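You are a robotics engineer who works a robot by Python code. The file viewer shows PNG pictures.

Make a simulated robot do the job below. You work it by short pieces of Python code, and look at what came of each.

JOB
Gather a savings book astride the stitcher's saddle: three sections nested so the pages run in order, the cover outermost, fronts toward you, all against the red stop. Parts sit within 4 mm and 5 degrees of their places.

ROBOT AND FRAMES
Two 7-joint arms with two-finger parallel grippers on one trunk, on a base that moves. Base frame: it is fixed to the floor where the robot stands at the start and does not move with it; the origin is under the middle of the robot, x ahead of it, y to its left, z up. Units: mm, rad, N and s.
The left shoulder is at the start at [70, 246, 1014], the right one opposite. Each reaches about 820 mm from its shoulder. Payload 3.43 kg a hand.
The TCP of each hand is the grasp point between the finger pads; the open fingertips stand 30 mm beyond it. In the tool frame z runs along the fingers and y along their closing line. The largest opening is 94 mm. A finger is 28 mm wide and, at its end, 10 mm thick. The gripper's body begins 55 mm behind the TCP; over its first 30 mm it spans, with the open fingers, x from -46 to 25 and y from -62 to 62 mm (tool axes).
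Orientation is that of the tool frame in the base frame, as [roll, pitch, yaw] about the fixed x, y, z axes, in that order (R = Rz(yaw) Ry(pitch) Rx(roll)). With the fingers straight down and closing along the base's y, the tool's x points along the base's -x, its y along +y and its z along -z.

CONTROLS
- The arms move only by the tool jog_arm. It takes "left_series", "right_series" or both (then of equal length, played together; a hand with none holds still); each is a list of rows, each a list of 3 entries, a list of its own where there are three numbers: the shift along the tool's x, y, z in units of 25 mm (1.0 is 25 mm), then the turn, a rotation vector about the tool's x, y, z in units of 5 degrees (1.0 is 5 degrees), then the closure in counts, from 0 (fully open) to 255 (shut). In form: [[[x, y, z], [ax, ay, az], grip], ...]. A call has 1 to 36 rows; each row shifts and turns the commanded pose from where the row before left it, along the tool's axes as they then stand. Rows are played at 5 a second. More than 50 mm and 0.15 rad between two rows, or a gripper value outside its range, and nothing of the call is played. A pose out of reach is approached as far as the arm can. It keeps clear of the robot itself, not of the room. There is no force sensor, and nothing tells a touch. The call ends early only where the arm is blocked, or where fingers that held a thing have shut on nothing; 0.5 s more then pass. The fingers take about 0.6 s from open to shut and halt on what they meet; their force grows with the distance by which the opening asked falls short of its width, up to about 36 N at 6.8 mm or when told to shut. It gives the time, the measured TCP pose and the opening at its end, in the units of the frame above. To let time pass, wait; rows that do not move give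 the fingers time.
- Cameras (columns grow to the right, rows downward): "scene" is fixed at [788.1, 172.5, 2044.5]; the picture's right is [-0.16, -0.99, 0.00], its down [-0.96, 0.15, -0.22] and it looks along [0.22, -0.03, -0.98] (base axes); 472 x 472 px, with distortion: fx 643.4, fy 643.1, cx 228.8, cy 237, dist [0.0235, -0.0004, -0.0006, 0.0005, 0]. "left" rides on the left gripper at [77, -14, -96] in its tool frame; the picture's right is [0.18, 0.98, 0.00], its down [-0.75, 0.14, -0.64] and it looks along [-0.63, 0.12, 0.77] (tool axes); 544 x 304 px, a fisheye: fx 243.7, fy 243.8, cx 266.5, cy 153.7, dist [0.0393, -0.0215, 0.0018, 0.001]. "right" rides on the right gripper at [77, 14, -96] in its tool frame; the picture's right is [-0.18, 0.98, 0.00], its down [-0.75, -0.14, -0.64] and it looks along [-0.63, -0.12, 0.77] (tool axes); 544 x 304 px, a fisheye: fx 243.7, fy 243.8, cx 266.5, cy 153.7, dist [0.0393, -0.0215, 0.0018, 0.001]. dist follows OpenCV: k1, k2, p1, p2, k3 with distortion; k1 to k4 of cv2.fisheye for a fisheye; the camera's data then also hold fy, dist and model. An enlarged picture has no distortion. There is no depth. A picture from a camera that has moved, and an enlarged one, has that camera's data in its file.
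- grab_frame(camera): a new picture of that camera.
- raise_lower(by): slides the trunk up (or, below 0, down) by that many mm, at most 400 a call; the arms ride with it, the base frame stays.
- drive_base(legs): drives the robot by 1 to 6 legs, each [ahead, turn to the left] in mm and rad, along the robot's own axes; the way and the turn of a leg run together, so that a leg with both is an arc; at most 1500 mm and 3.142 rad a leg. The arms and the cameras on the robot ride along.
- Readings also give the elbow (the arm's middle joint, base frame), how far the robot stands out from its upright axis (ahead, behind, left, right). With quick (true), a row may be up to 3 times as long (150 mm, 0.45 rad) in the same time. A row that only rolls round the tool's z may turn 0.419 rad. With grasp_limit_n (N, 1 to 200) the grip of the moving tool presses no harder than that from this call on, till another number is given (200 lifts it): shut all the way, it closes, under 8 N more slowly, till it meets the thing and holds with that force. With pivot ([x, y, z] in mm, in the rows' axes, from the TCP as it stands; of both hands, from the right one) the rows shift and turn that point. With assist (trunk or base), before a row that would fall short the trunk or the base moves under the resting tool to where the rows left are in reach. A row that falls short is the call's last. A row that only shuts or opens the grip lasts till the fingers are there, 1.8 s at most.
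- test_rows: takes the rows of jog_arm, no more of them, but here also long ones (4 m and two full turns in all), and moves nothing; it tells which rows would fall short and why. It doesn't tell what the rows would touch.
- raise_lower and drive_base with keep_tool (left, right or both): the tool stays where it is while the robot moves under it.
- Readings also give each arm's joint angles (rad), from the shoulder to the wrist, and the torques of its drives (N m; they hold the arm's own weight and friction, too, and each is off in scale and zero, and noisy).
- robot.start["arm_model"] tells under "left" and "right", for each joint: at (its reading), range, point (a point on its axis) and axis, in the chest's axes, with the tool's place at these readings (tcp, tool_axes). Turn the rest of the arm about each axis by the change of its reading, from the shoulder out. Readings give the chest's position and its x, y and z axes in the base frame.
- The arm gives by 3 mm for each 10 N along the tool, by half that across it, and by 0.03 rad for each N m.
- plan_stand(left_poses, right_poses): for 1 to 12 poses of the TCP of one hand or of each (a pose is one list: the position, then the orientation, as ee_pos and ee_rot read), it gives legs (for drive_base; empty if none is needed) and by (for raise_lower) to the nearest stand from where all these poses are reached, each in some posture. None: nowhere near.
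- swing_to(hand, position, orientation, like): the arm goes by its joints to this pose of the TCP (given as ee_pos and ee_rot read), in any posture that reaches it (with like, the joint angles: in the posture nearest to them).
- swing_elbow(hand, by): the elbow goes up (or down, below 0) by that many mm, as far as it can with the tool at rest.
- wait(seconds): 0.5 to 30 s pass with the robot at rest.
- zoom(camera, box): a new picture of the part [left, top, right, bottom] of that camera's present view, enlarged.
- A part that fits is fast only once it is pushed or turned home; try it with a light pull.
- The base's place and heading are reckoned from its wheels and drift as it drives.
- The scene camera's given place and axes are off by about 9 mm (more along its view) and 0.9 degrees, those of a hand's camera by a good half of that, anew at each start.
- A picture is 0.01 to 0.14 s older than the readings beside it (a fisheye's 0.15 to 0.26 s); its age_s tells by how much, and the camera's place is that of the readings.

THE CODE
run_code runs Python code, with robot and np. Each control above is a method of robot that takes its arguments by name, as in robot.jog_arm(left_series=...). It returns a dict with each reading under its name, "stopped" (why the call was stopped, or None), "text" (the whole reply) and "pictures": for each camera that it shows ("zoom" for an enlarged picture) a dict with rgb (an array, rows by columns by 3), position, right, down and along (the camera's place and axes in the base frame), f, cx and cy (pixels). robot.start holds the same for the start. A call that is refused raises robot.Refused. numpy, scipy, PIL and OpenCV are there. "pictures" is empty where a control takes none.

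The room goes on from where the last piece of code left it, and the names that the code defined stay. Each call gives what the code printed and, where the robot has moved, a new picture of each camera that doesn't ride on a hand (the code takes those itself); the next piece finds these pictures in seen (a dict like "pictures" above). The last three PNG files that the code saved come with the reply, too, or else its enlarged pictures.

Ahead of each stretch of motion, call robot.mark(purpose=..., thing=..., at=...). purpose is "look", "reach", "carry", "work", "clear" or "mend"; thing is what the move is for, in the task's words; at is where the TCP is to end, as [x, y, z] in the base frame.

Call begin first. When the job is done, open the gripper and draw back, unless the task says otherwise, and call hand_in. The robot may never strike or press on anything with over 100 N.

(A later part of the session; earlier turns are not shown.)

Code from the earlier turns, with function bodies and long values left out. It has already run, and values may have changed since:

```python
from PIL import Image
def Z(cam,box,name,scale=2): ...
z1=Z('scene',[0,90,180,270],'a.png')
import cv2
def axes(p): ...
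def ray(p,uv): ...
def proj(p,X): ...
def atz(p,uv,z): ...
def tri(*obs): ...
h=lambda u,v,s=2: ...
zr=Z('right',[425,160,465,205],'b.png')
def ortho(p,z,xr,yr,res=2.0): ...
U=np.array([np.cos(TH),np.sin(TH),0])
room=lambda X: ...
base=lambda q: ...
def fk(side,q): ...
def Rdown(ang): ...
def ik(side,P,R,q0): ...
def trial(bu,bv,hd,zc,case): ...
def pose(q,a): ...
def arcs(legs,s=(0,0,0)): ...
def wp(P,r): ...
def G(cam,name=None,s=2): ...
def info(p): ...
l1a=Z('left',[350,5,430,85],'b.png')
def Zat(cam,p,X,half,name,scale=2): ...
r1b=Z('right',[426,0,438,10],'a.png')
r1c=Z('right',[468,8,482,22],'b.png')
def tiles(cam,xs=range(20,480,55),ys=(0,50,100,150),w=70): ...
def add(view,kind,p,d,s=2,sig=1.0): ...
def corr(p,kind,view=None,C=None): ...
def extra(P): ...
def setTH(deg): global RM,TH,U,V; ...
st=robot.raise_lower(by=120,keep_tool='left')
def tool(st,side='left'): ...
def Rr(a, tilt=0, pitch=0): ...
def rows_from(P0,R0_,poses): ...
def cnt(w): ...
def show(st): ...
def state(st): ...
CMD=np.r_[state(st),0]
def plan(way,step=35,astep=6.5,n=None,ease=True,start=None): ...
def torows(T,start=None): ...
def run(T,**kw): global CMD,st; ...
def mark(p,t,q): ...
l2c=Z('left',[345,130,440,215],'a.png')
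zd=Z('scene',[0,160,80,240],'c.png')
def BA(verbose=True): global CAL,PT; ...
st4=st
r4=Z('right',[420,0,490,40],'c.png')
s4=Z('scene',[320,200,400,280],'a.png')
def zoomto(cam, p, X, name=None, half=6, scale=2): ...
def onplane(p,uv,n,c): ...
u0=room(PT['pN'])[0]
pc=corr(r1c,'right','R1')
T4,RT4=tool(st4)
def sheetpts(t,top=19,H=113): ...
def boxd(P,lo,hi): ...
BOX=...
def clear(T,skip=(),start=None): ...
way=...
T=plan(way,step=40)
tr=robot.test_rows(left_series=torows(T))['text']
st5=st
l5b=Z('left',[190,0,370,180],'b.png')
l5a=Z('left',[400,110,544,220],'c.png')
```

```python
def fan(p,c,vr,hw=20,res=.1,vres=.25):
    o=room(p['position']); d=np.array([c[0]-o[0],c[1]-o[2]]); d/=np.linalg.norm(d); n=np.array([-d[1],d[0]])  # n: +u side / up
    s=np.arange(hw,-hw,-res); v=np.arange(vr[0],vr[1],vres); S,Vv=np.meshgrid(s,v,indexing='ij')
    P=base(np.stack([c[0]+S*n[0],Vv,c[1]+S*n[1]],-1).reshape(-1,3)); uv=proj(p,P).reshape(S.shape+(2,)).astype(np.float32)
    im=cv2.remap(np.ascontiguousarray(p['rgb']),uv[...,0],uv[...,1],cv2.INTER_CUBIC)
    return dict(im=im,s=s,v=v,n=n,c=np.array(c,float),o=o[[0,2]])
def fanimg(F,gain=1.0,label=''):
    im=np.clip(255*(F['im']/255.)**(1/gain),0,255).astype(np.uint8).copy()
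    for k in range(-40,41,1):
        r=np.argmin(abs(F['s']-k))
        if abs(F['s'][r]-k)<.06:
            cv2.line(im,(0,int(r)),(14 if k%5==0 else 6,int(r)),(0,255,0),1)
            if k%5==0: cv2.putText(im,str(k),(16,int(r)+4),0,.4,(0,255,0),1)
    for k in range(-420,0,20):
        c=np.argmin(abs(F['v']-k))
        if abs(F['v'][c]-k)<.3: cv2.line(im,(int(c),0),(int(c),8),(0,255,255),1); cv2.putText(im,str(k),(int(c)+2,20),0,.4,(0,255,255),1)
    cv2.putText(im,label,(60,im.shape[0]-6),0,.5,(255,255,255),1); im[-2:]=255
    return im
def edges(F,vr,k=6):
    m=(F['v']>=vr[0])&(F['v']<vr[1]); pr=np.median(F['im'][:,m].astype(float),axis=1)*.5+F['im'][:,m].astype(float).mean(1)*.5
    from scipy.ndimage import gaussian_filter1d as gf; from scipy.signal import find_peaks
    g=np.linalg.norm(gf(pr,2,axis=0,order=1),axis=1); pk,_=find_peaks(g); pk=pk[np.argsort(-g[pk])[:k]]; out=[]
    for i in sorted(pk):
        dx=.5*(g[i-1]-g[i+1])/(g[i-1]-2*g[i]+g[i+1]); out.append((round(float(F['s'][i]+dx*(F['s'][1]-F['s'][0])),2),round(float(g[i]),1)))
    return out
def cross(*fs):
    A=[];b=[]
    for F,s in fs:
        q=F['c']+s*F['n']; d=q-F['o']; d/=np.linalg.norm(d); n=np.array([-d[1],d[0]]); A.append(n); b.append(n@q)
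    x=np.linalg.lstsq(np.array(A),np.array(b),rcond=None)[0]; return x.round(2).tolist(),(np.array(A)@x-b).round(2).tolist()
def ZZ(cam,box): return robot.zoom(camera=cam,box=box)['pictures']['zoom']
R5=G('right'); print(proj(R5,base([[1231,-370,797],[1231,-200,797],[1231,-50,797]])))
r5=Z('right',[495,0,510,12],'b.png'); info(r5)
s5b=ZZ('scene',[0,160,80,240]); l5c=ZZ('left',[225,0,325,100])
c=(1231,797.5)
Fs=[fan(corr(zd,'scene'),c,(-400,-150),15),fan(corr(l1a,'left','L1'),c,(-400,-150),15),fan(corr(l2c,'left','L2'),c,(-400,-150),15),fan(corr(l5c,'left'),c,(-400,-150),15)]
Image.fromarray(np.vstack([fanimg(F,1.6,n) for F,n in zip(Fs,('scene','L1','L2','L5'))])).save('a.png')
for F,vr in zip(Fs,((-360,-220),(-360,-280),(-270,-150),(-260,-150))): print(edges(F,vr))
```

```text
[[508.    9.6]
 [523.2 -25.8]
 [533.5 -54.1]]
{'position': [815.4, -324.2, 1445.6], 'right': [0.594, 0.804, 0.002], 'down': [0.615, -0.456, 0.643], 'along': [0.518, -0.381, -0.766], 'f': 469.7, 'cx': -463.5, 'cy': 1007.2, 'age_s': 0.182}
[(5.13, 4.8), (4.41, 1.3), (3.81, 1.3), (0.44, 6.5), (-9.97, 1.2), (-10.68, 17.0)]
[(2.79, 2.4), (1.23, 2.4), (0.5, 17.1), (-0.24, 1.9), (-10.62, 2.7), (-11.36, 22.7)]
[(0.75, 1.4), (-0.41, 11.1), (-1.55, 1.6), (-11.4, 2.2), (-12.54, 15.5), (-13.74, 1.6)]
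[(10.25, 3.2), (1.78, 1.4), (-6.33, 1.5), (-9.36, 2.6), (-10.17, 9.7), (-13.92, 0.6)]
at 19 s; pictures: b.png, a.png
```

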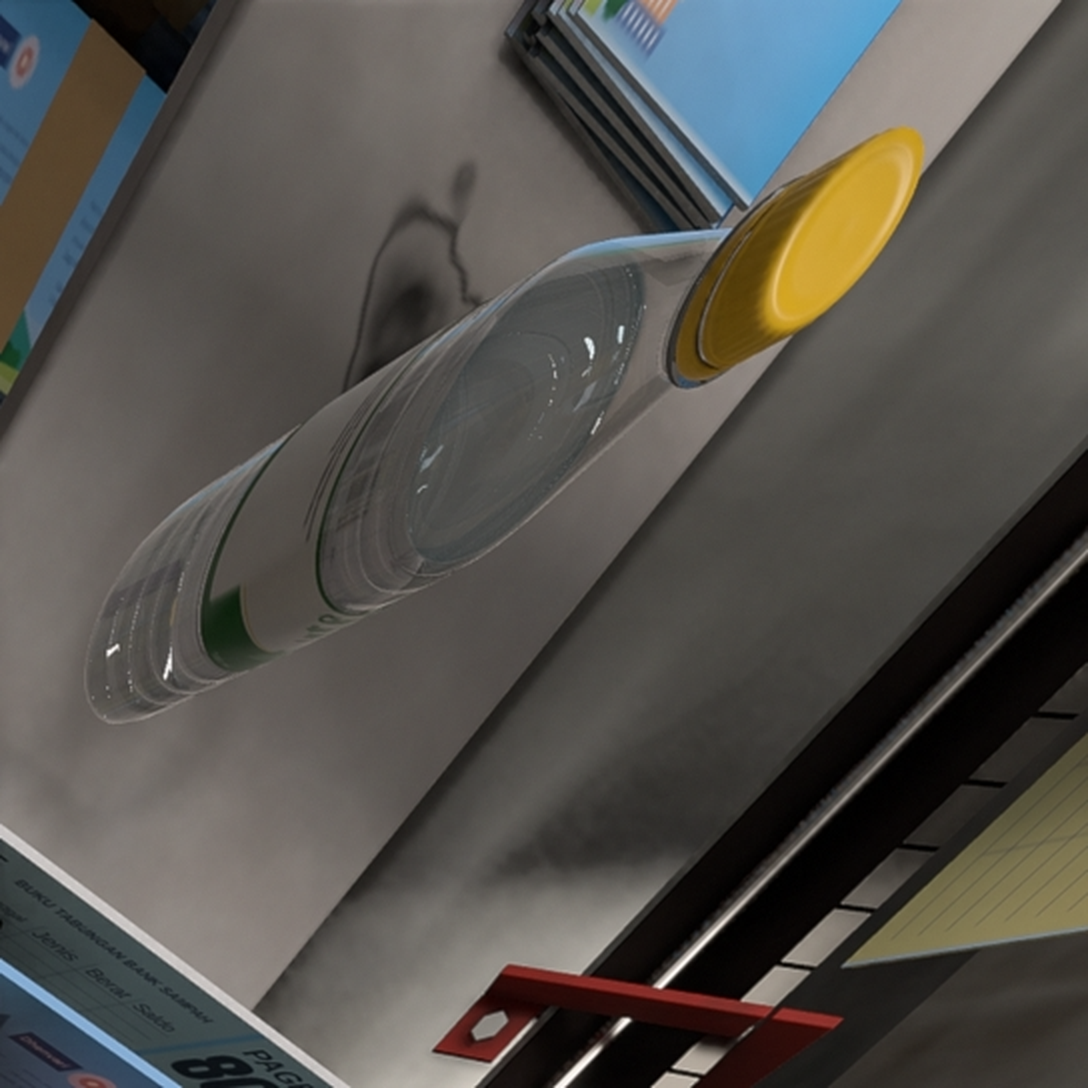

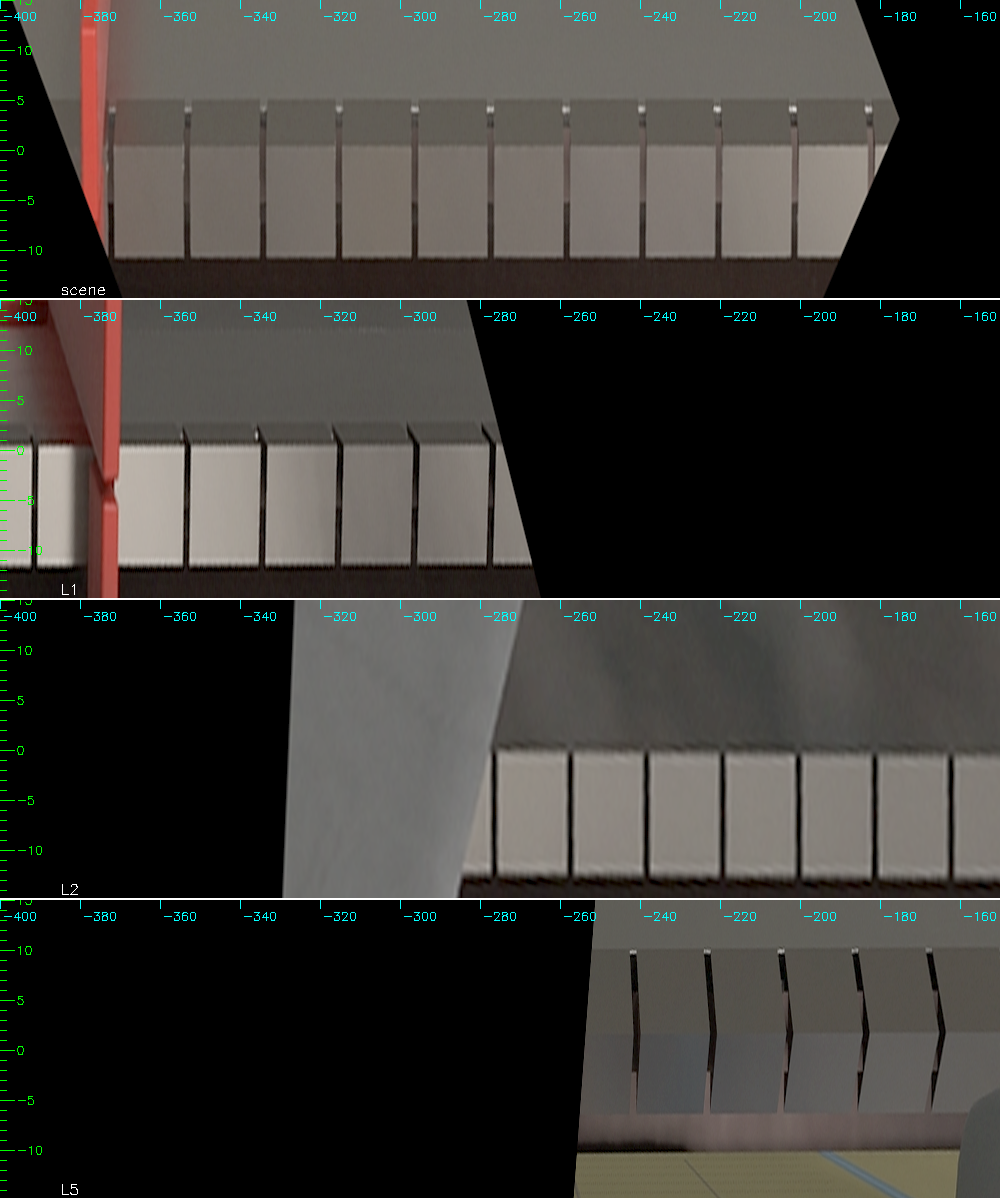

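```python
print(cross((Fs[0],.44),(Fs[1],.5),(Fs[2],-.41)))
c=(1231,797.5)
FS=fan(corr(s5b,'scene'),c,(-400,-150),15); FR=fan(corr(r5,'right'),c,(-400,-150),20); FL=fan(corr(l5c,'left'),c,(-400,-150),15); FW=fan(corr(l5a,'left'),c,(-400,-150),15)
Image.fromarray(np.vstack([fanimg(F,1.6,n) for F,n in zip((FS,FR,FW),('scene','right','wide'))])).save('a.png')
for vr in((-355,-320),(-320,-280),(-280,-240),(-240,-200)): print('S',vr,edges(FS,vr,3))
for vr in((-360,-340),(-340,-320),(-320,-300),(-300,-280)): print('R',vr,edges(FR,vr,5))
for vr in((-250,-225),(-225,-200),(-200,-180),(-180,-165)): print('L',vr,edges(FL,vr,5))
for vr in((-370,-330),(-330,-290),(-290,-250),(-250,-200)): print('W',vr,edges(FW,vr,4))
print(FS['n'].round(3).tolist(),FR['n'].round(3).tolist(),FL['n'].round(3).tolist())
```

```text
([1232.29, 795.88], [0.16, -0.31, 0.16])
S (-355, -320) [(14.59, 4.5), (-4.06, 15.2), (-10.69, 16.0)]
S (-320, -280) [(8.32, 3.3), (-4.02, 13.2), (-10.68, 10.7)]
S (-280, -240) [(14.67, 2.9), (-3.98, 14.4), (-10.66, 9.1)]
S (-240, -200) [(-3.93, 16.8), (-4.6, 1.5), (-10.67, 12.9)]
R (-360, -340) [(9.7, 2.5), (2.83, 15.9), (1.43, 1.5), (-8.26, 2.7), (-9.71, 19.1)]
R (-340, -320) [(16.53, 2.4), (15.46, 2.2), (9.71, 12.8), (2.81, 11.0), (-9.7, 13.7)]
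R (-320, -300) [(16.51, 2.4), (15.47, 2.2), (9.7, 10.5), (2.71, 1.9), (-9.71, 6.6)]
R (-300, -280) [(16.47, 1.6), (15.44, 2.1), (10.95, 1.0), (9.72, 8.2), (-9.62, 5.8)]
L (-250, -225) [(10.19, 3.3), (1.63, 0.9), (-6.35, 3.1), (-9.16, 5.7), (-10.25, 17.8)]
L (-225, -200) [(10.26, 2.8), (9.72, 2.2), (-6.31, 4.5), (-9.56, 2.8), (-10.2, 7.3)]
L (-200, -180) [(10.26, 3.5), (1.74, 3.0), (-6.29, 1.0), (-9.47, 2.5), (-10.11, 10.3)]
L (-180, -165) [(10.27, 3.5), (1.79, 3.9), (-6.24, 3.0), (-9.39, 3.2), (-10.05, 14.1)]
W (-370, -330) [(10.26, 1.6), (-6.37, 3.9), (-10.3, 9.1), (-11.93, 2.0)]
W (-330, -290) [(10.41, 1.7), (-6.22, 1.8), (-10.13, 6.3), (-12.05, 1.4)]
W (-290, -250) [(10.38, 1.4), (1.86, 1.0), (-7.41, 1.1), (-9.83, 4.8)]
W (-250, -200) [(10.38, 1.4), (7.99, 0.6), (-5.69, 1.1), (-9.77, 1.4)]
[0.929, 0.369] [0.661, 0.75] [0.999, -0.032]
at 19 s; pictures: a.png
```

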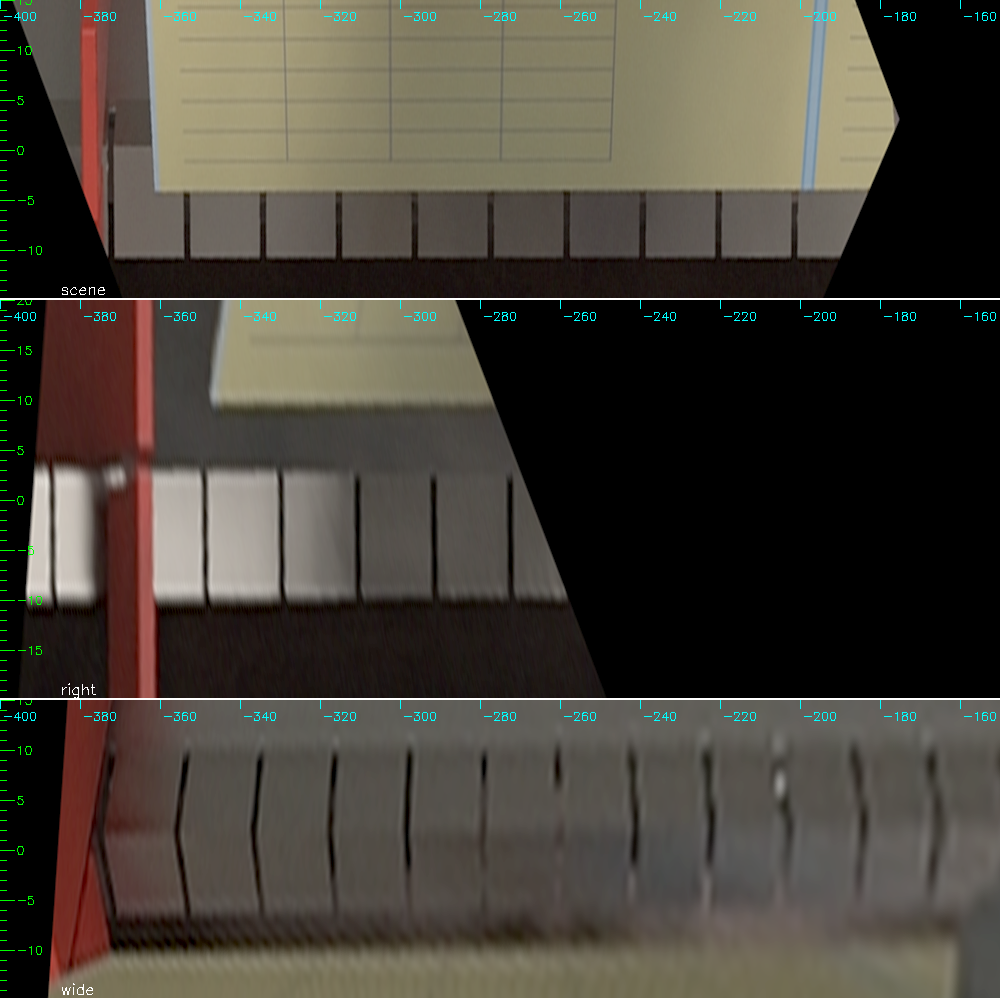

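```python
def rel(ds,**kw):
    T=[]; c=CMD.copy()
    for d in ds:
        c=c.copy(); c[:len(d[:6])]+=d[:6]
        if len(d)>6: c[6]=d[6]
        T.append(c)
    return run(np.array(T),**kw)
def look(hw=20,c=(1231,797.5),name='a.png',pr=True,gain=1.6):
    global FS,FR,FL,sZ,rZ,lZ
    sZ=ZZ('scene',[0,160,80,240]); rZ=ZZ('right',[495,0,510,12]); lZ=ZZ('left',[225,0,325,100])
    FS=fan(corr(sZ,'scene'),c,(-400,-150),hw); FR=fan(corr(dict(r5,rgb=rZ['rgb']),'right'),c,(-400,-150),hw); FL=fan(corr(lZ,'left'),c,(-400,-150),hw+8)
    Image.fromarray(np.vstack([fanimg(F,gain,n) for F,n in zip((FS,FR,FL),('scene','right','left'))])).save(name)
    if pr:
        for vr in((-365,-300),(-260,-215)): print('S',vr,edges(FS,vr,5))
        for vr in((-352,-325),(-325,-290)): print('R',vr,edges(FR,vr,5))
        for vr in((-255,-220),(-210,-180)): print('L',vr,edges(FL,vr,6))
        print('Lcam',FL['o']-c)
mark('carry','the section with page 33, onto the saddle',[1231,-213,900])
rel([(3.5,-6,-11),(2.5,-4.5,-8),(1,-2,-3.3)])
look()
```

```text
t 19.7 room [1228.2 -215.5  928.4] ang 269.80 tilt 0.03 pitch 0.29 w 1.4 stopped None q [2.536, 0.625, -0.717, 1.408, 0.3, -1.044, 1.963] elbow [ 955.9 -182.3 1305.6] chest [508.3, 84.9, 1134.6]
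cmd-meas [-1.21, -1.03, -0.7, 0.2, -0.03, -0.29]
S (-365, -300) [(17.95, 4.3), (17.4, 4.3), (14.83, 4.1), (-6.4, 10.4), (-10.69, 15.8)]
S (-260, -215) [(18.79, 9.4), (-5.56, 1.5), (-6.19, 15.2), (-9.95, 0.8), (-10.67, 12.1)]
R (-352, -325) [(15.09, 2.7), (9.0, 2.7), (-3.42, 4.6), (-7.99, 2.8), (-9.42, 16.4)]
R (-325, -290) [(15.08, 2.1), (14.07, 2.0), (9.01, 2.0), (-3.6, 7.9), (-9.42, 5.8)]
L (-255, -220) [(-1.31, 4.9), (-11.87, 3.3), (-14.55, 4.9), (-15.5, 5.2), (-18.38, 4.0), (-22.46, 4.2)]
L (-210, -180) [(12.16, 3.4), (-1.15, 5.8), (-11.64, 3.2), (-14.42, 6.0), (-15.37, 5.4), (-18.2, 2.8)]
Lcam [ 14.8 221.8]
at 20 s; pictures: scene, a.png
```

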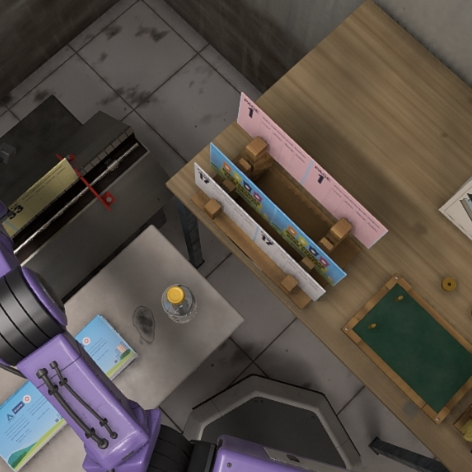

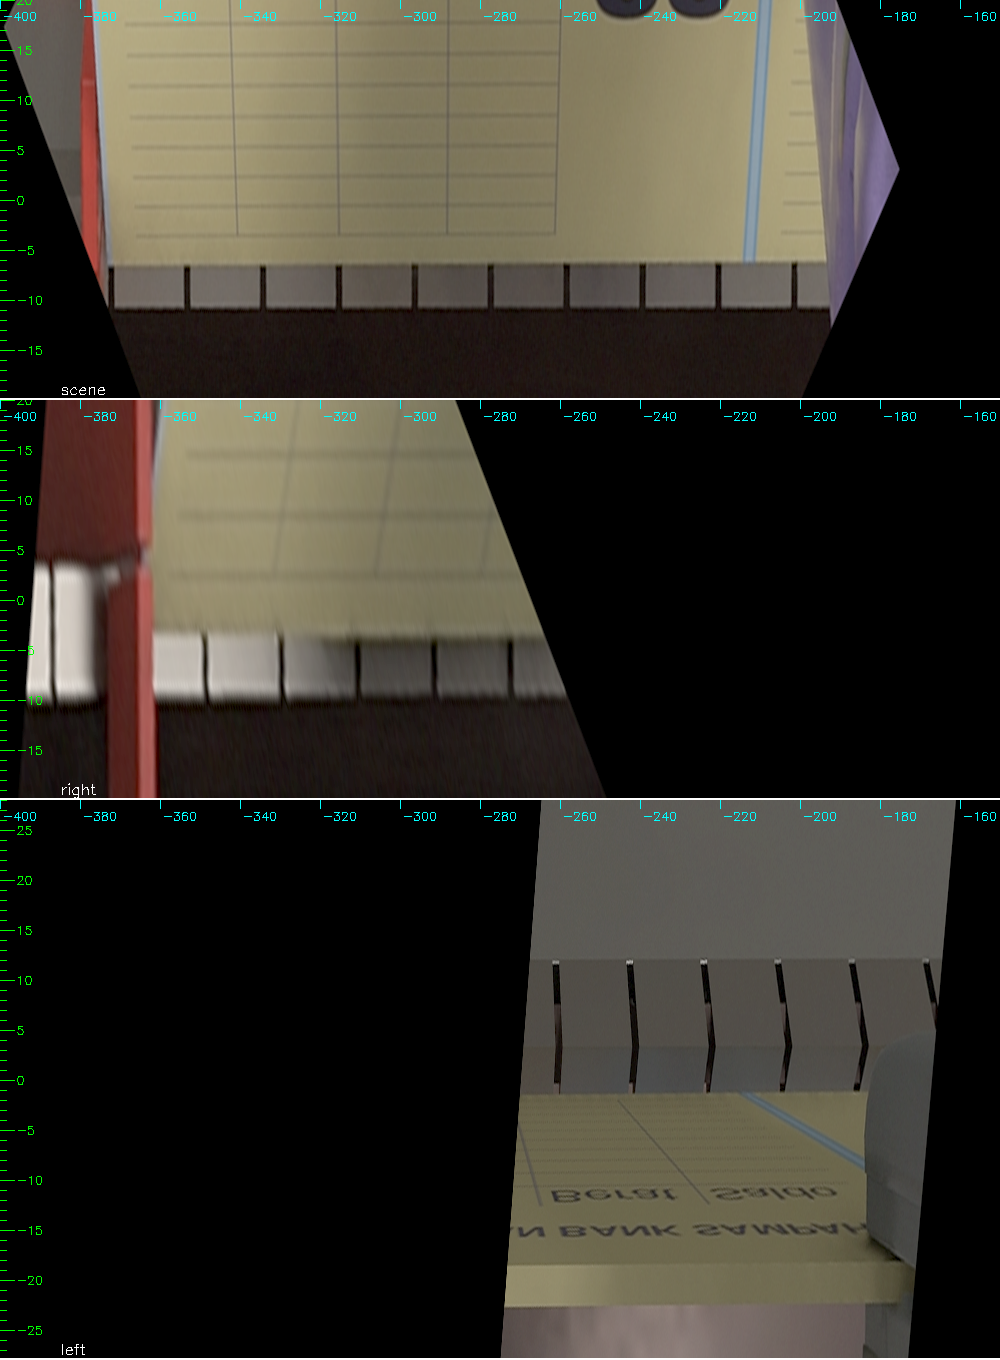

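```python
look()
s6=Z('scene',[40,140,100,200],'b.png'); 
r=robot.grab_frame(camera='left'); print(r['text'][:400])
Image.fromarray(lZ['rgb']).resize((1088,1088),Image.LANCZOS).save('c.png')
```

```text
S (-365, -300) [(17.95, 4.3), (17.4, 4.4), (14.83, 4.1), (-6.4, 10.4), (-10.69, 15.8)]
S (-260, -215) [(18.79, 9.5), (-5.54, 1.4), (-6.19, 15.3), (-6.85, 1.3), (-10.67, 12.2)]
R (-352, -325) [(15.09, 2.4), (14.05, 2.3), (9.0, 2.3), (-3.43, 4.2), (-9.43, 14.7)]
R (-325, -290) [(15.08, 2.1), (14.08, 1.9), (8.98, 1.8), (-3.6, 7.2), (-9.39, 5.1)]
L (-255, -220) [(-1.31, 4.7), (-11.87, 3.2), (-14.55, 4.7), (-15.5, 5.0), (-18.38, 3.9), (-22.46, 4.0)]
L (-210, -180) [(12.15, 3.3), (-1.15, 5.5), (-11.64, 3.0), (-14.43, 5.8), (-15.37, 5.3), (-18.2, 2.7)]
Lcam [ 14.8 221.8]
taken
at 20 s; pictures: a.png, b.png, c.png
```

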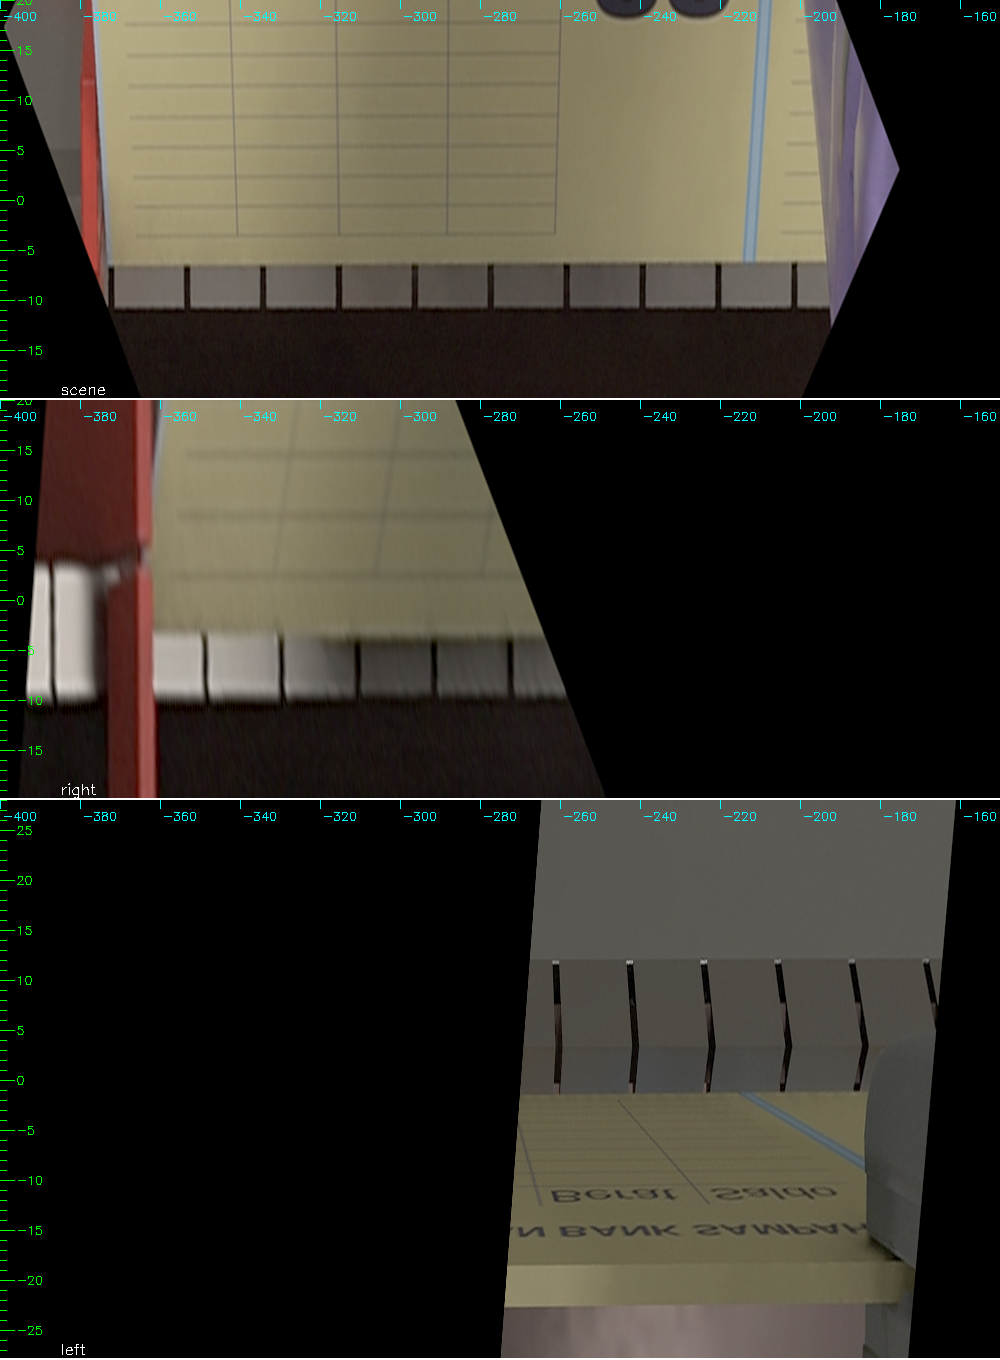

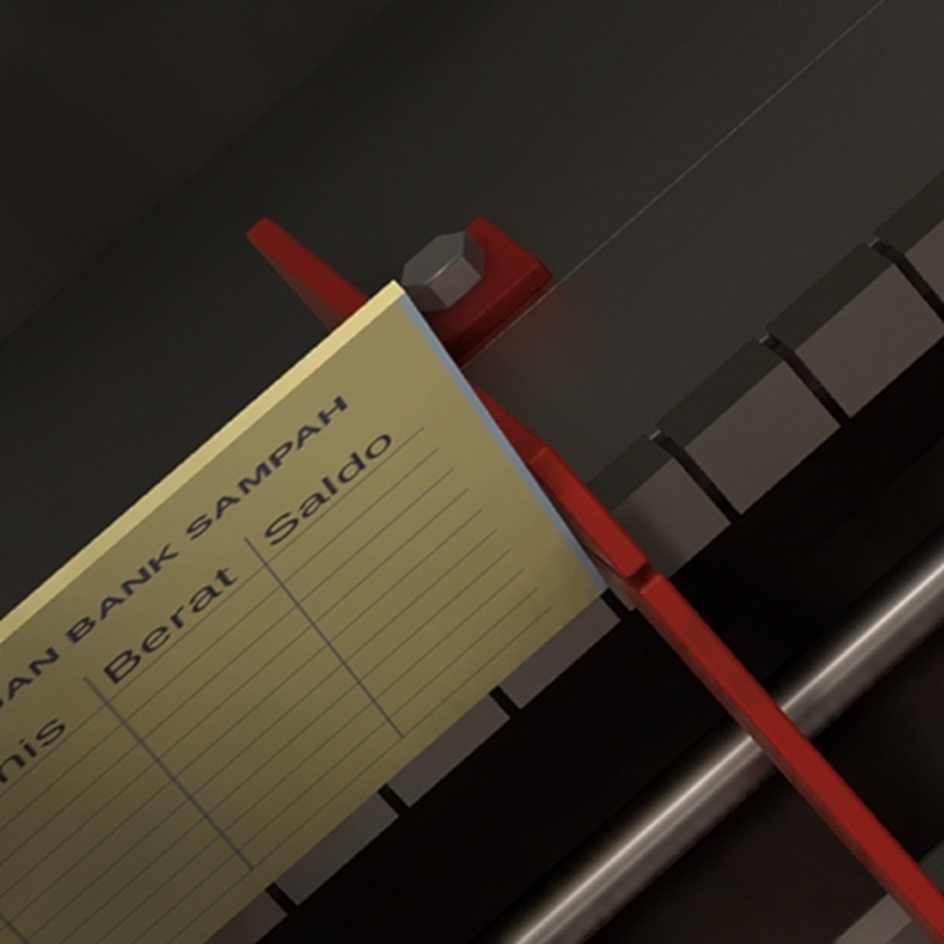

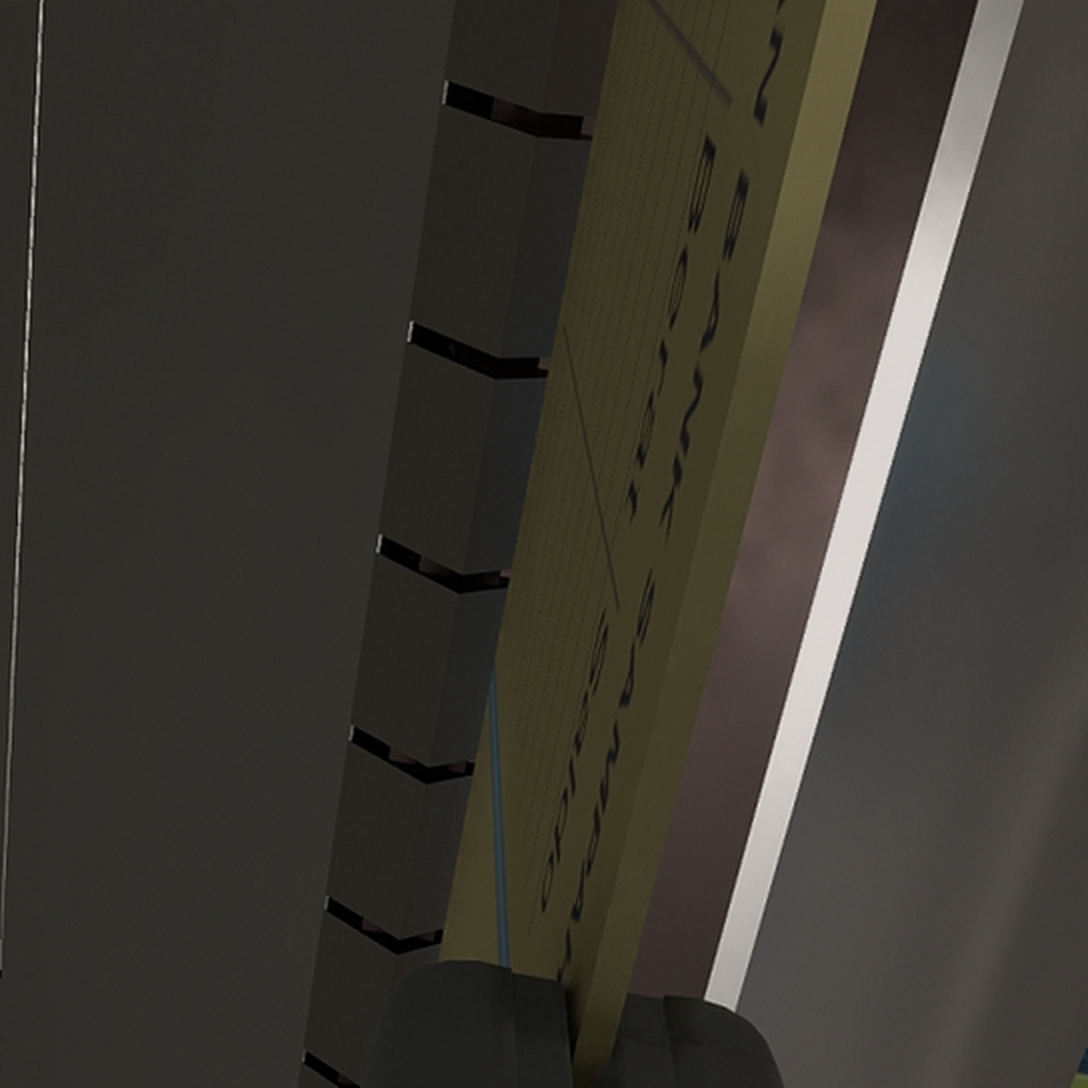

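```python
mark('work','open the section with page 33 on the saddle ridge',[1243,-215,928])
rel([(5,0,0),(5,0,0),(5,0,0)])
look()
```

```text
t 20.8 room [1241.1 -215.7  928.3] ang 269.97 tilt -0.32 pitch 0.11 w 1.5 stopped None q [2.496, 0.656, -0.695, 1.325, 0.314, -1.096, 1.981] elbow [ 957.1 -180.3 1295.8] chest [508.1, 84.7, 1134.6]
cmd-meas [0.92, -0.85, -0.6, 0.03, 0.32, -0.11]
S (-365, -300) [(19.24, 4.9), (18.69, 4.9), (15.41, 4.8), (-3.05, 9.6), (-10.69, 14.7)]
S (-260, -215) [(-3.22, 15.9), (-3.89, 1.2), (-9.96, 0.8), (-10.66, 11.2), (-11.36, 0.6)]
R (-352, -325) [(19.22, 3.0), (18.17, 2.7), (12.68, 2.7), (-0.62, 5.7), (-9.61, 16.4)]
R (-325, -290) [(19.11, 2.6), (18.08, 2.3), (12.58, 2.2), (-0.85, 4.5), (-9.58, 6.3)]
L (-255, -220) [(7.5, 5.6), (-10.26, 5.5), (-10.99, 38.1), (-12.43, 21.8), (-13.37, 31.4), (-15.27, 7.4)]
L (-210, -180) [(7.54, 7.0), (-3.12, 5.6), (-10.52, 16.9), (-11.23, 20.0), (-11.98, 19.3), (-13.35, 16.4)]
Lcam [ 27.9 221. ]
at 21 s; pictures: scene, a.png
```

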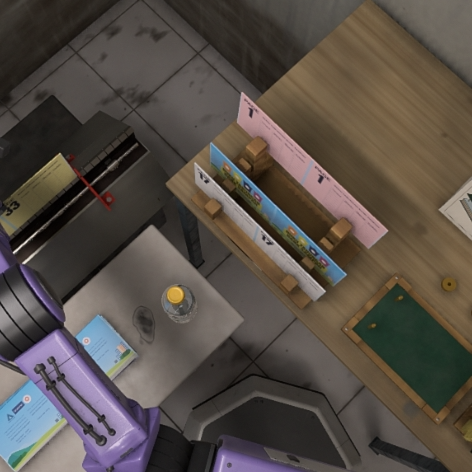

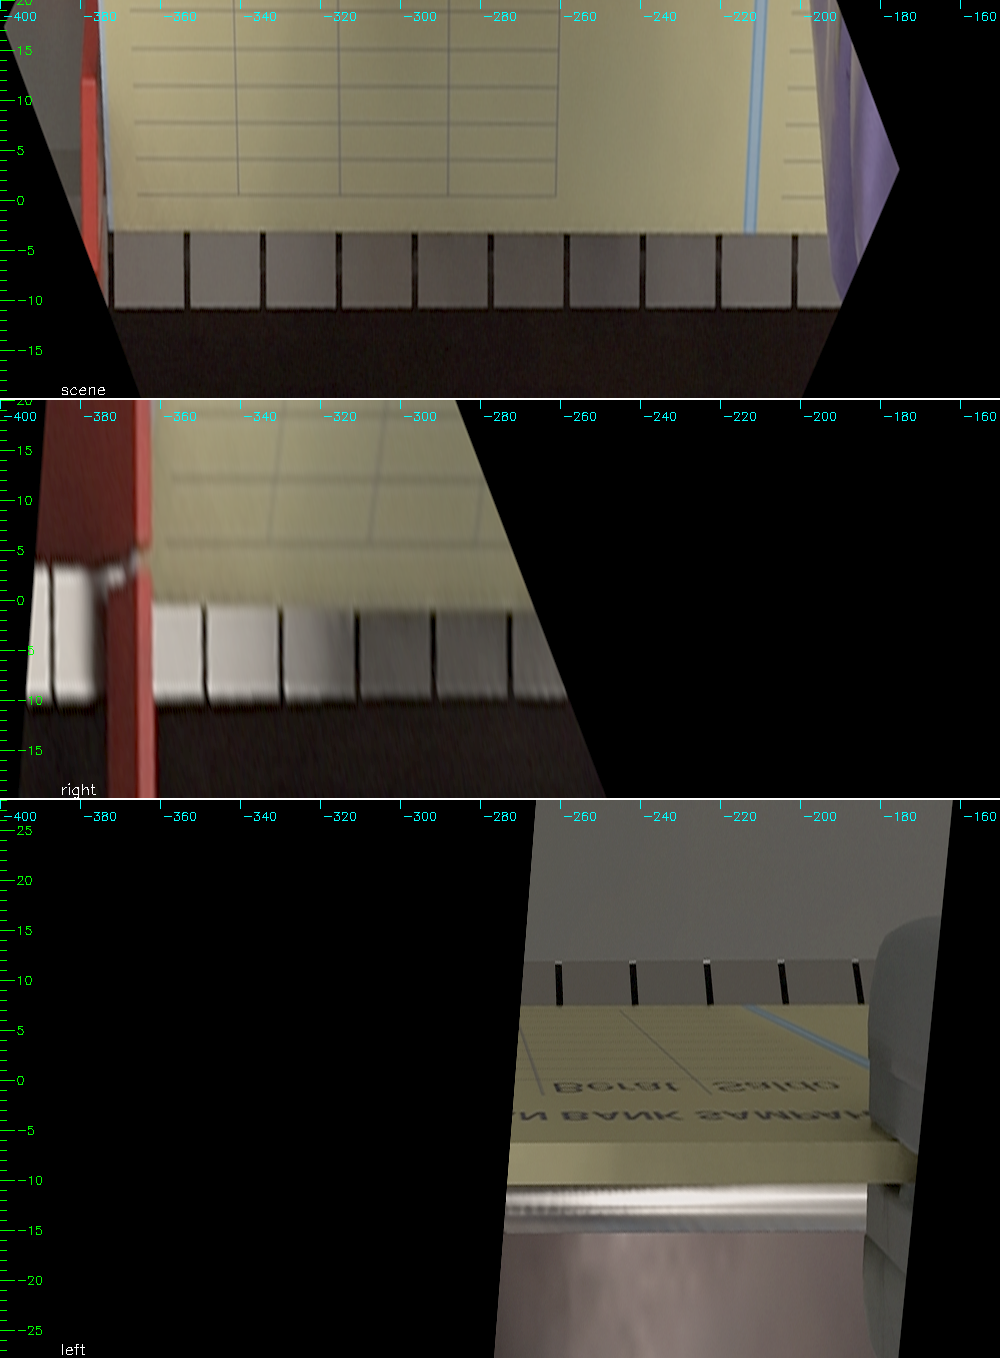

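```python
mark('carry','the section with page 33, onto the saddle',[1234,-215,900])
rel([(0,0,-5),(-3,0,-6),(-3,0,-7)])
look(hw=30)
Image.fromarray(lZ['rgb']).resize((1088,1088),Image.LANCZOS).save('c.png')
```

```text
t 22.0 room [1235.8 -215.   910.3] ang 269.97 tilt 0.03 pitch 0.34 w 3.0 stopped None q [2.475, 0.663, -0.686, 1.358, 0.304, -1.03, 1.955] elbow [ 960.4 -181.4 1289.5] chest [508.2, 84.8, 1134.5]
cmd-meas [0.16, -1.46, -0.6, 0.03, -0.03, -0.34]
S (-365, -300) [(22.28, 9.5), (21.38, 5.8), (20.83, 5.5), (17.4, 5.3), (-16.95, 21.1)]
S (-260, -215) [(24.52, 8.0), (19.31, 11.4), (14.39, 9.1), (13.62, 5.5), (-16.93, 24.1)]
R (-352, -325) [(27.8, 3.1), (21.04, 3.3), (19.99, 3.2), (7.57, 3.0), (-19.2, 11.5)]
R (-325, -290) [(27.77, 2.5), (26.77, 2.5), (20.98, 2.6), (19.97, 2.6), (-19.14, 10.1)]
L (-255, -220) [(-12.31, 45.3), (-13.69, 23.3), (-14.64, 28.8), (-16.53, 6.0), (-29.64, 49.7), (-33.16, 49.7)]
L (-210, -180) [(17.95, 5.9), (-12.25, 26.6), (-13.23, 17.5), (-14.62, 11.9), (-29.54, 35.6), (-33.05, 26.6)]
Lcam [ 22.  203.2]
at 22 s; pictures: scene, a.png, c.png
```

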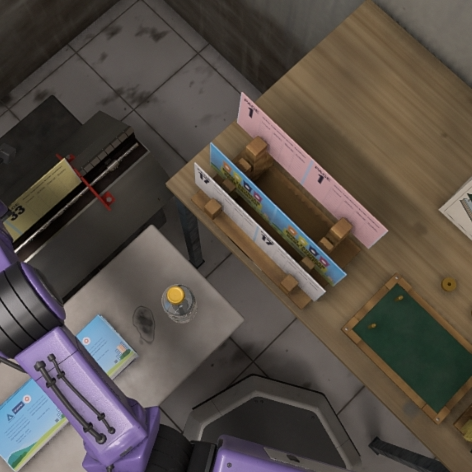

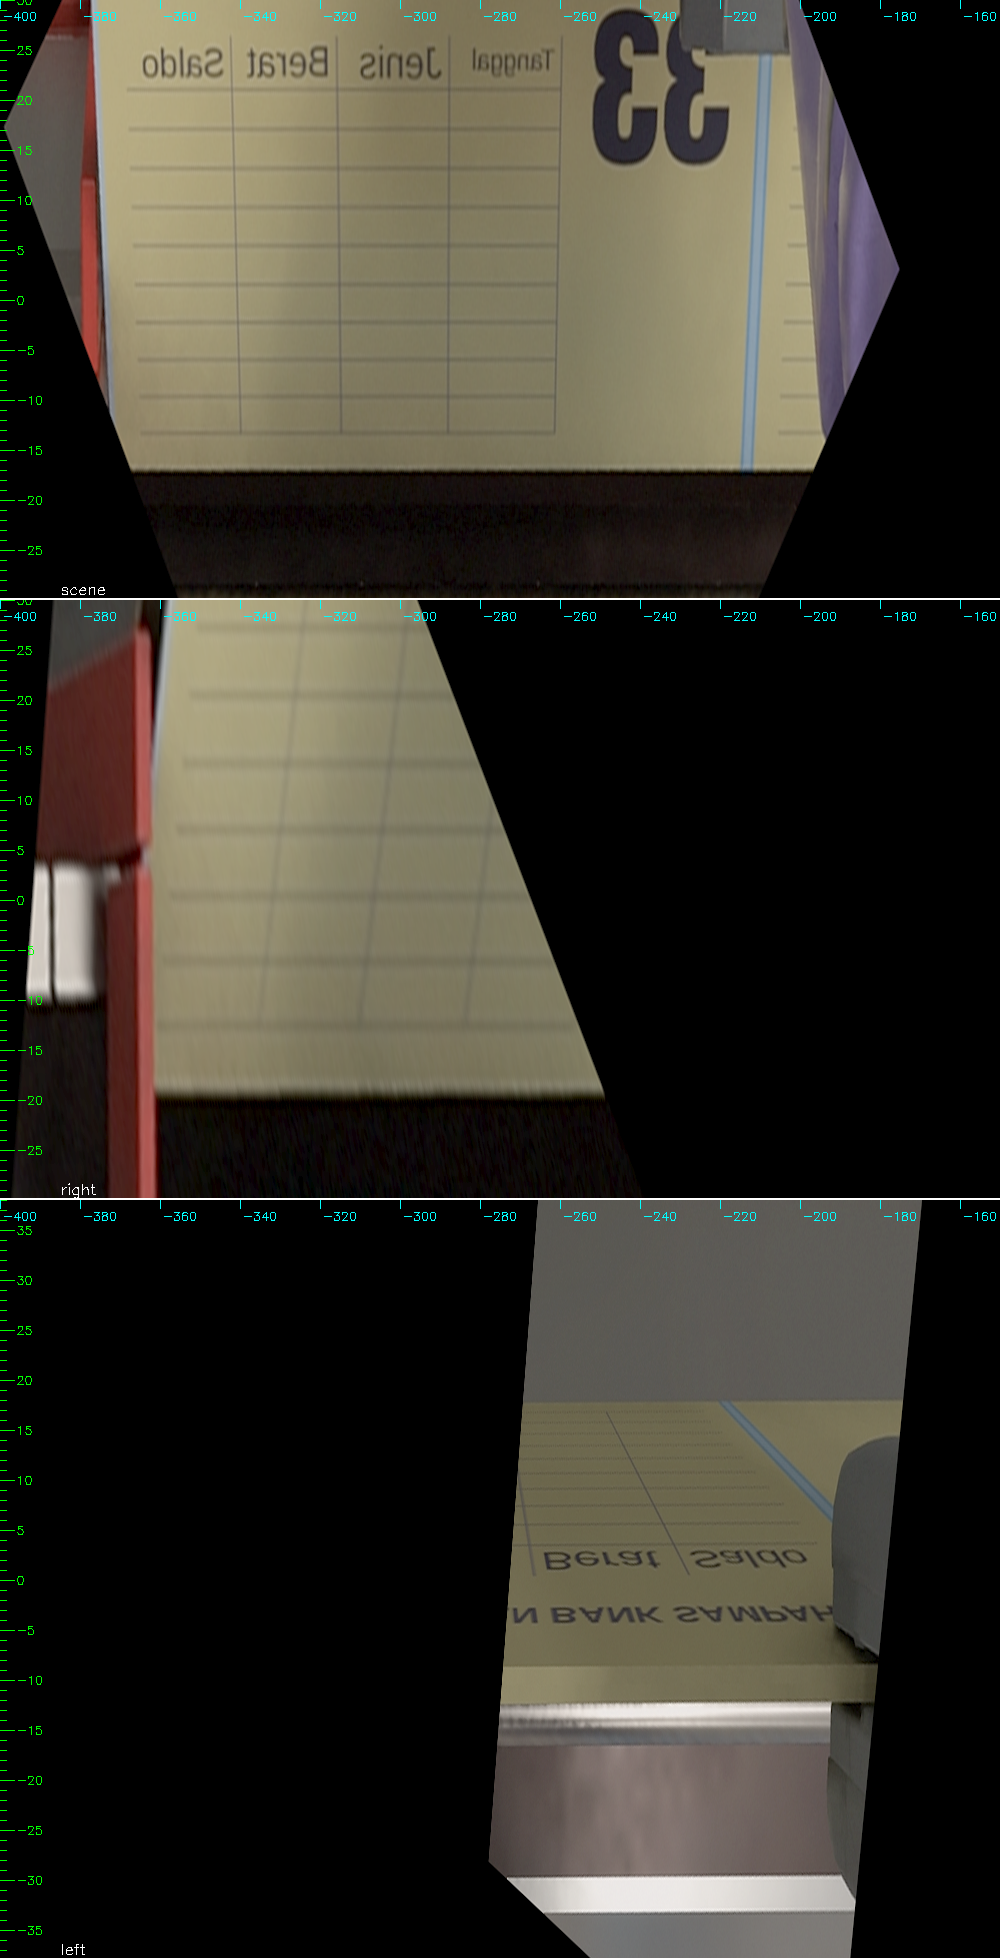

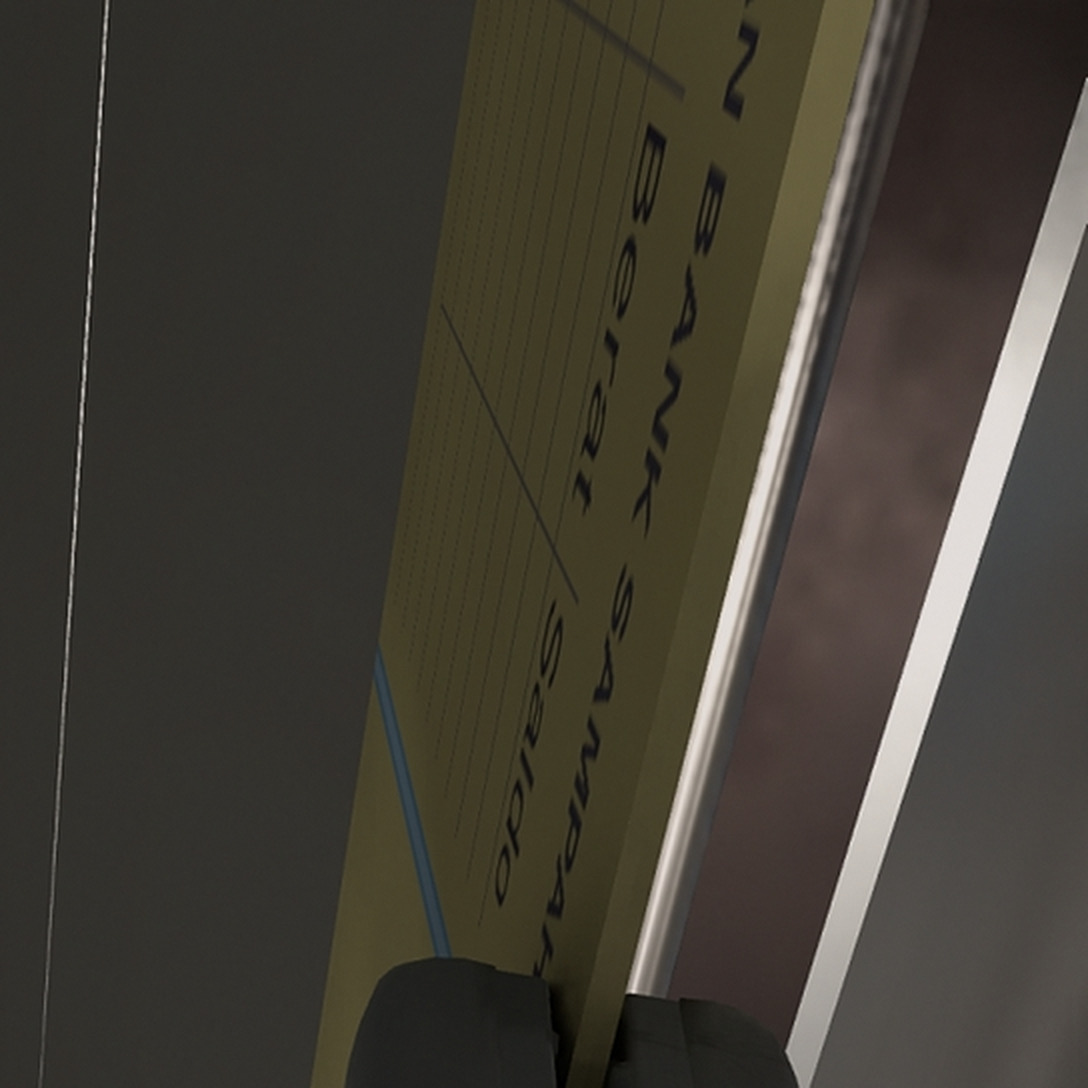

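```python
print(st['left_joint torques'], st5['left_joint torques'])
c2=(1205,770)
Gs=[fan(corr(z1,'scene'),c2,(-400,-150),45,res=.2),fan(corr(l1a,'left','L1'),c2,(-400,-150),45,res=.2),fan(corr(l2c,'left','L2'),c2,(-400,-150),45,res=.2),fan(corr(zr,'right','R0'),c2,(-400,-150),45,res=.2)]
Image.fromarray(np.vstack([np.hstack([fanimg(F,2.0,n)[:,:700] for F,n in zip(Gs[:2],('scene','L1'))]),np.hstack([np.hstack([fanimg(Gs[2],2.0,'L2')[:,:100],fanimg(Gs[2],2.0,'L2')[:,400:]]),fanimg(Gs[3],2.0,'R0')[:,:700]])])).save('a.png')
for F,vr in zip(Gs,((-360,-220),(-360,-290),(-270,-150),(-360,-280))): print(F['n'].round(3).tolist(),edges(F,vr,10))
G5=fan(corr(lZ,'left'),c2,(-400,-150),45,res=.2); print(G5['n'].round(3).tolist(),edges(G5,(-250,-200),10))
```

```text
[11.22, -11.51, -1.12, -5.51, -0.1, -0.04, 0.03] [10.87, -12.8, -0.79, -5.36, -0.16, -0.07, -0.01]
[0.938, 0.345] [(39.83, 4.2), (35.12, 18.0), (23.72, 26.1), (2.86, 45.3), (0.96, 12.3), (-0.84, 37.6), (-3.57, 16.0), (-25.24, 38.4), (-26.62, 4.0), (-30.01, 22.7)]
[0.869, 0.495] [(39.74, 2.8), (37.4, 21.6), (25.28, 30.1), (0.86, 50.3), (-1.42, 4.3), (-2.87, 45.7), (-6.2, 10.2), (-26.78, 4.1), (-27.83, 41.2), (-32.18, 15.9)]
[0.743, 0.669] [(37.51, 16.5), (26.68, 1.7), (25.31, 23.2), (-2.86, 26.2), (-4.27, 21.2), (-5.79, 4.8), (-7.04, 1.5), (-9.14, 12.9), (-29.46, 4.1), (-30.74, 20.4)]
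[0.499, 0.867] [(38.01, 44.7), (26.37, 56.4), (-3.51, 52.5), (-7.11, 44.9), (-10.28, 10.2), (-25.73, 4.6), (-28.05, 2.2), (-29.3, 15.2), (-31.82, 29.9), (-33.22, 9.5)]
[0.979, -0.204] [(43.97, 3.6), (19.9, 5.6), (18.26, 4.6), (8.75, 49.1), (7.18, 23.6), (6.06, 30.4), (3.88, 4.6), (-11.0, 51.5), (-14.97, 50.1), (-28.81, 11.8)]
at 22 s; pictures: a.png
```

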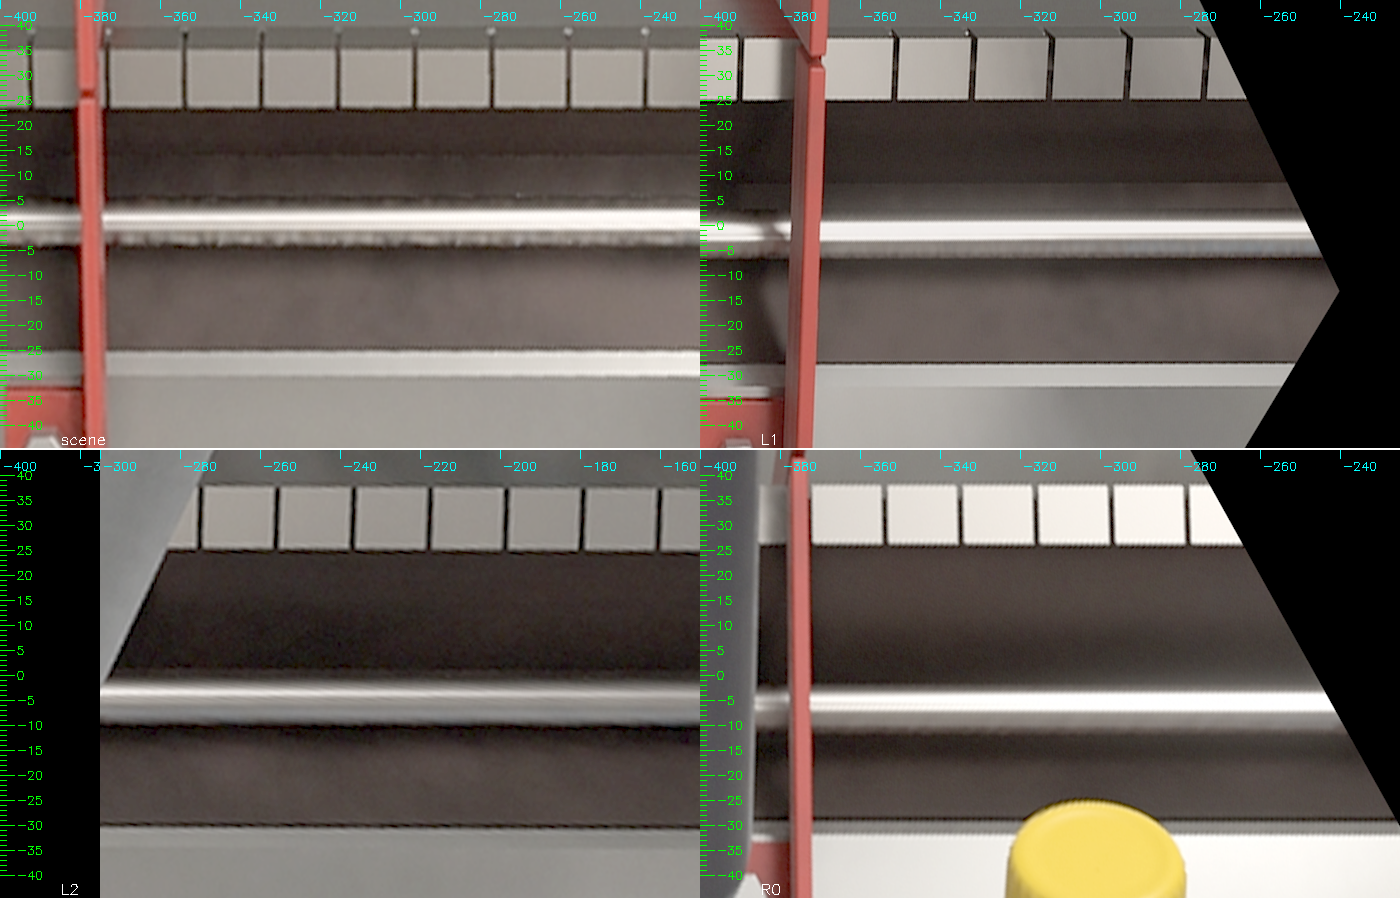

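```python
A0=np.array(cross((Gs[0],35.1),(Gs[1],37.35),(Gs[2],37.5),(Gs[3],38.0))[0]); print('apex',cross((Gs[0],35.1),(Gs[1],37.35),(Gs[2],37.5),(Gs[3],38.0)))
for n,ss in (('link corner',(23.75,25.35,25.35,26.4)),('rod',(1.0,-1.7,-4.5,-5.8)),('lip inner',(-25.24,-27.83,-30.74,-29.3)),('lip outer',(-30.0,-32.18,-34.4,-31.82))):
    x,e=cross(*zip(Gs,ss)); print(n,np.array(x)-A0,e)
print('floor corner',np.array(cross((Gs[0],14.3),(Gs[1],8.7))[0])-A0)
for n,s0,s3,s5_ in (('rod',1.0,-5.8,8.4),('lip inner',-25.24,-29.3,-11.0),('lip outer',-30,-31.82,-14.97)):
    x,e=cross((Gs[0],s0),(Gs[3],s3),(G5,s5_-3.0)); print(n,np.array(x)-A0,e)
```

```text
apex ([1230.91, 798.48], [-0.49, 0.04, 1.05, -0.67])
link corner [-8.6 -8.5] [-0.41, -0.06, 0.99, -0.59]
rod [-22.  -38.2] [-0.71, 0.3, 0.96, -0.63]
lip inner [-45.2 -51.7] [-0.62, 0.07, 1.07, -0.59]
lip outer [-50.3 -51.4] [-0.55, 0.05, 0.95, -0.52]
floor corner [ -1.2 -53.2]
rod [-21.9 -37.4] [-0.28, 0.15, 0.19]
lip inner [-45.8 -50.2] [-0.67, 0.4, 0.45]
lip outer [-50.6 -50.4] [-0.44, 0.26, 0.29]
at 22 s; pictures: none, as the robot has not moved
```

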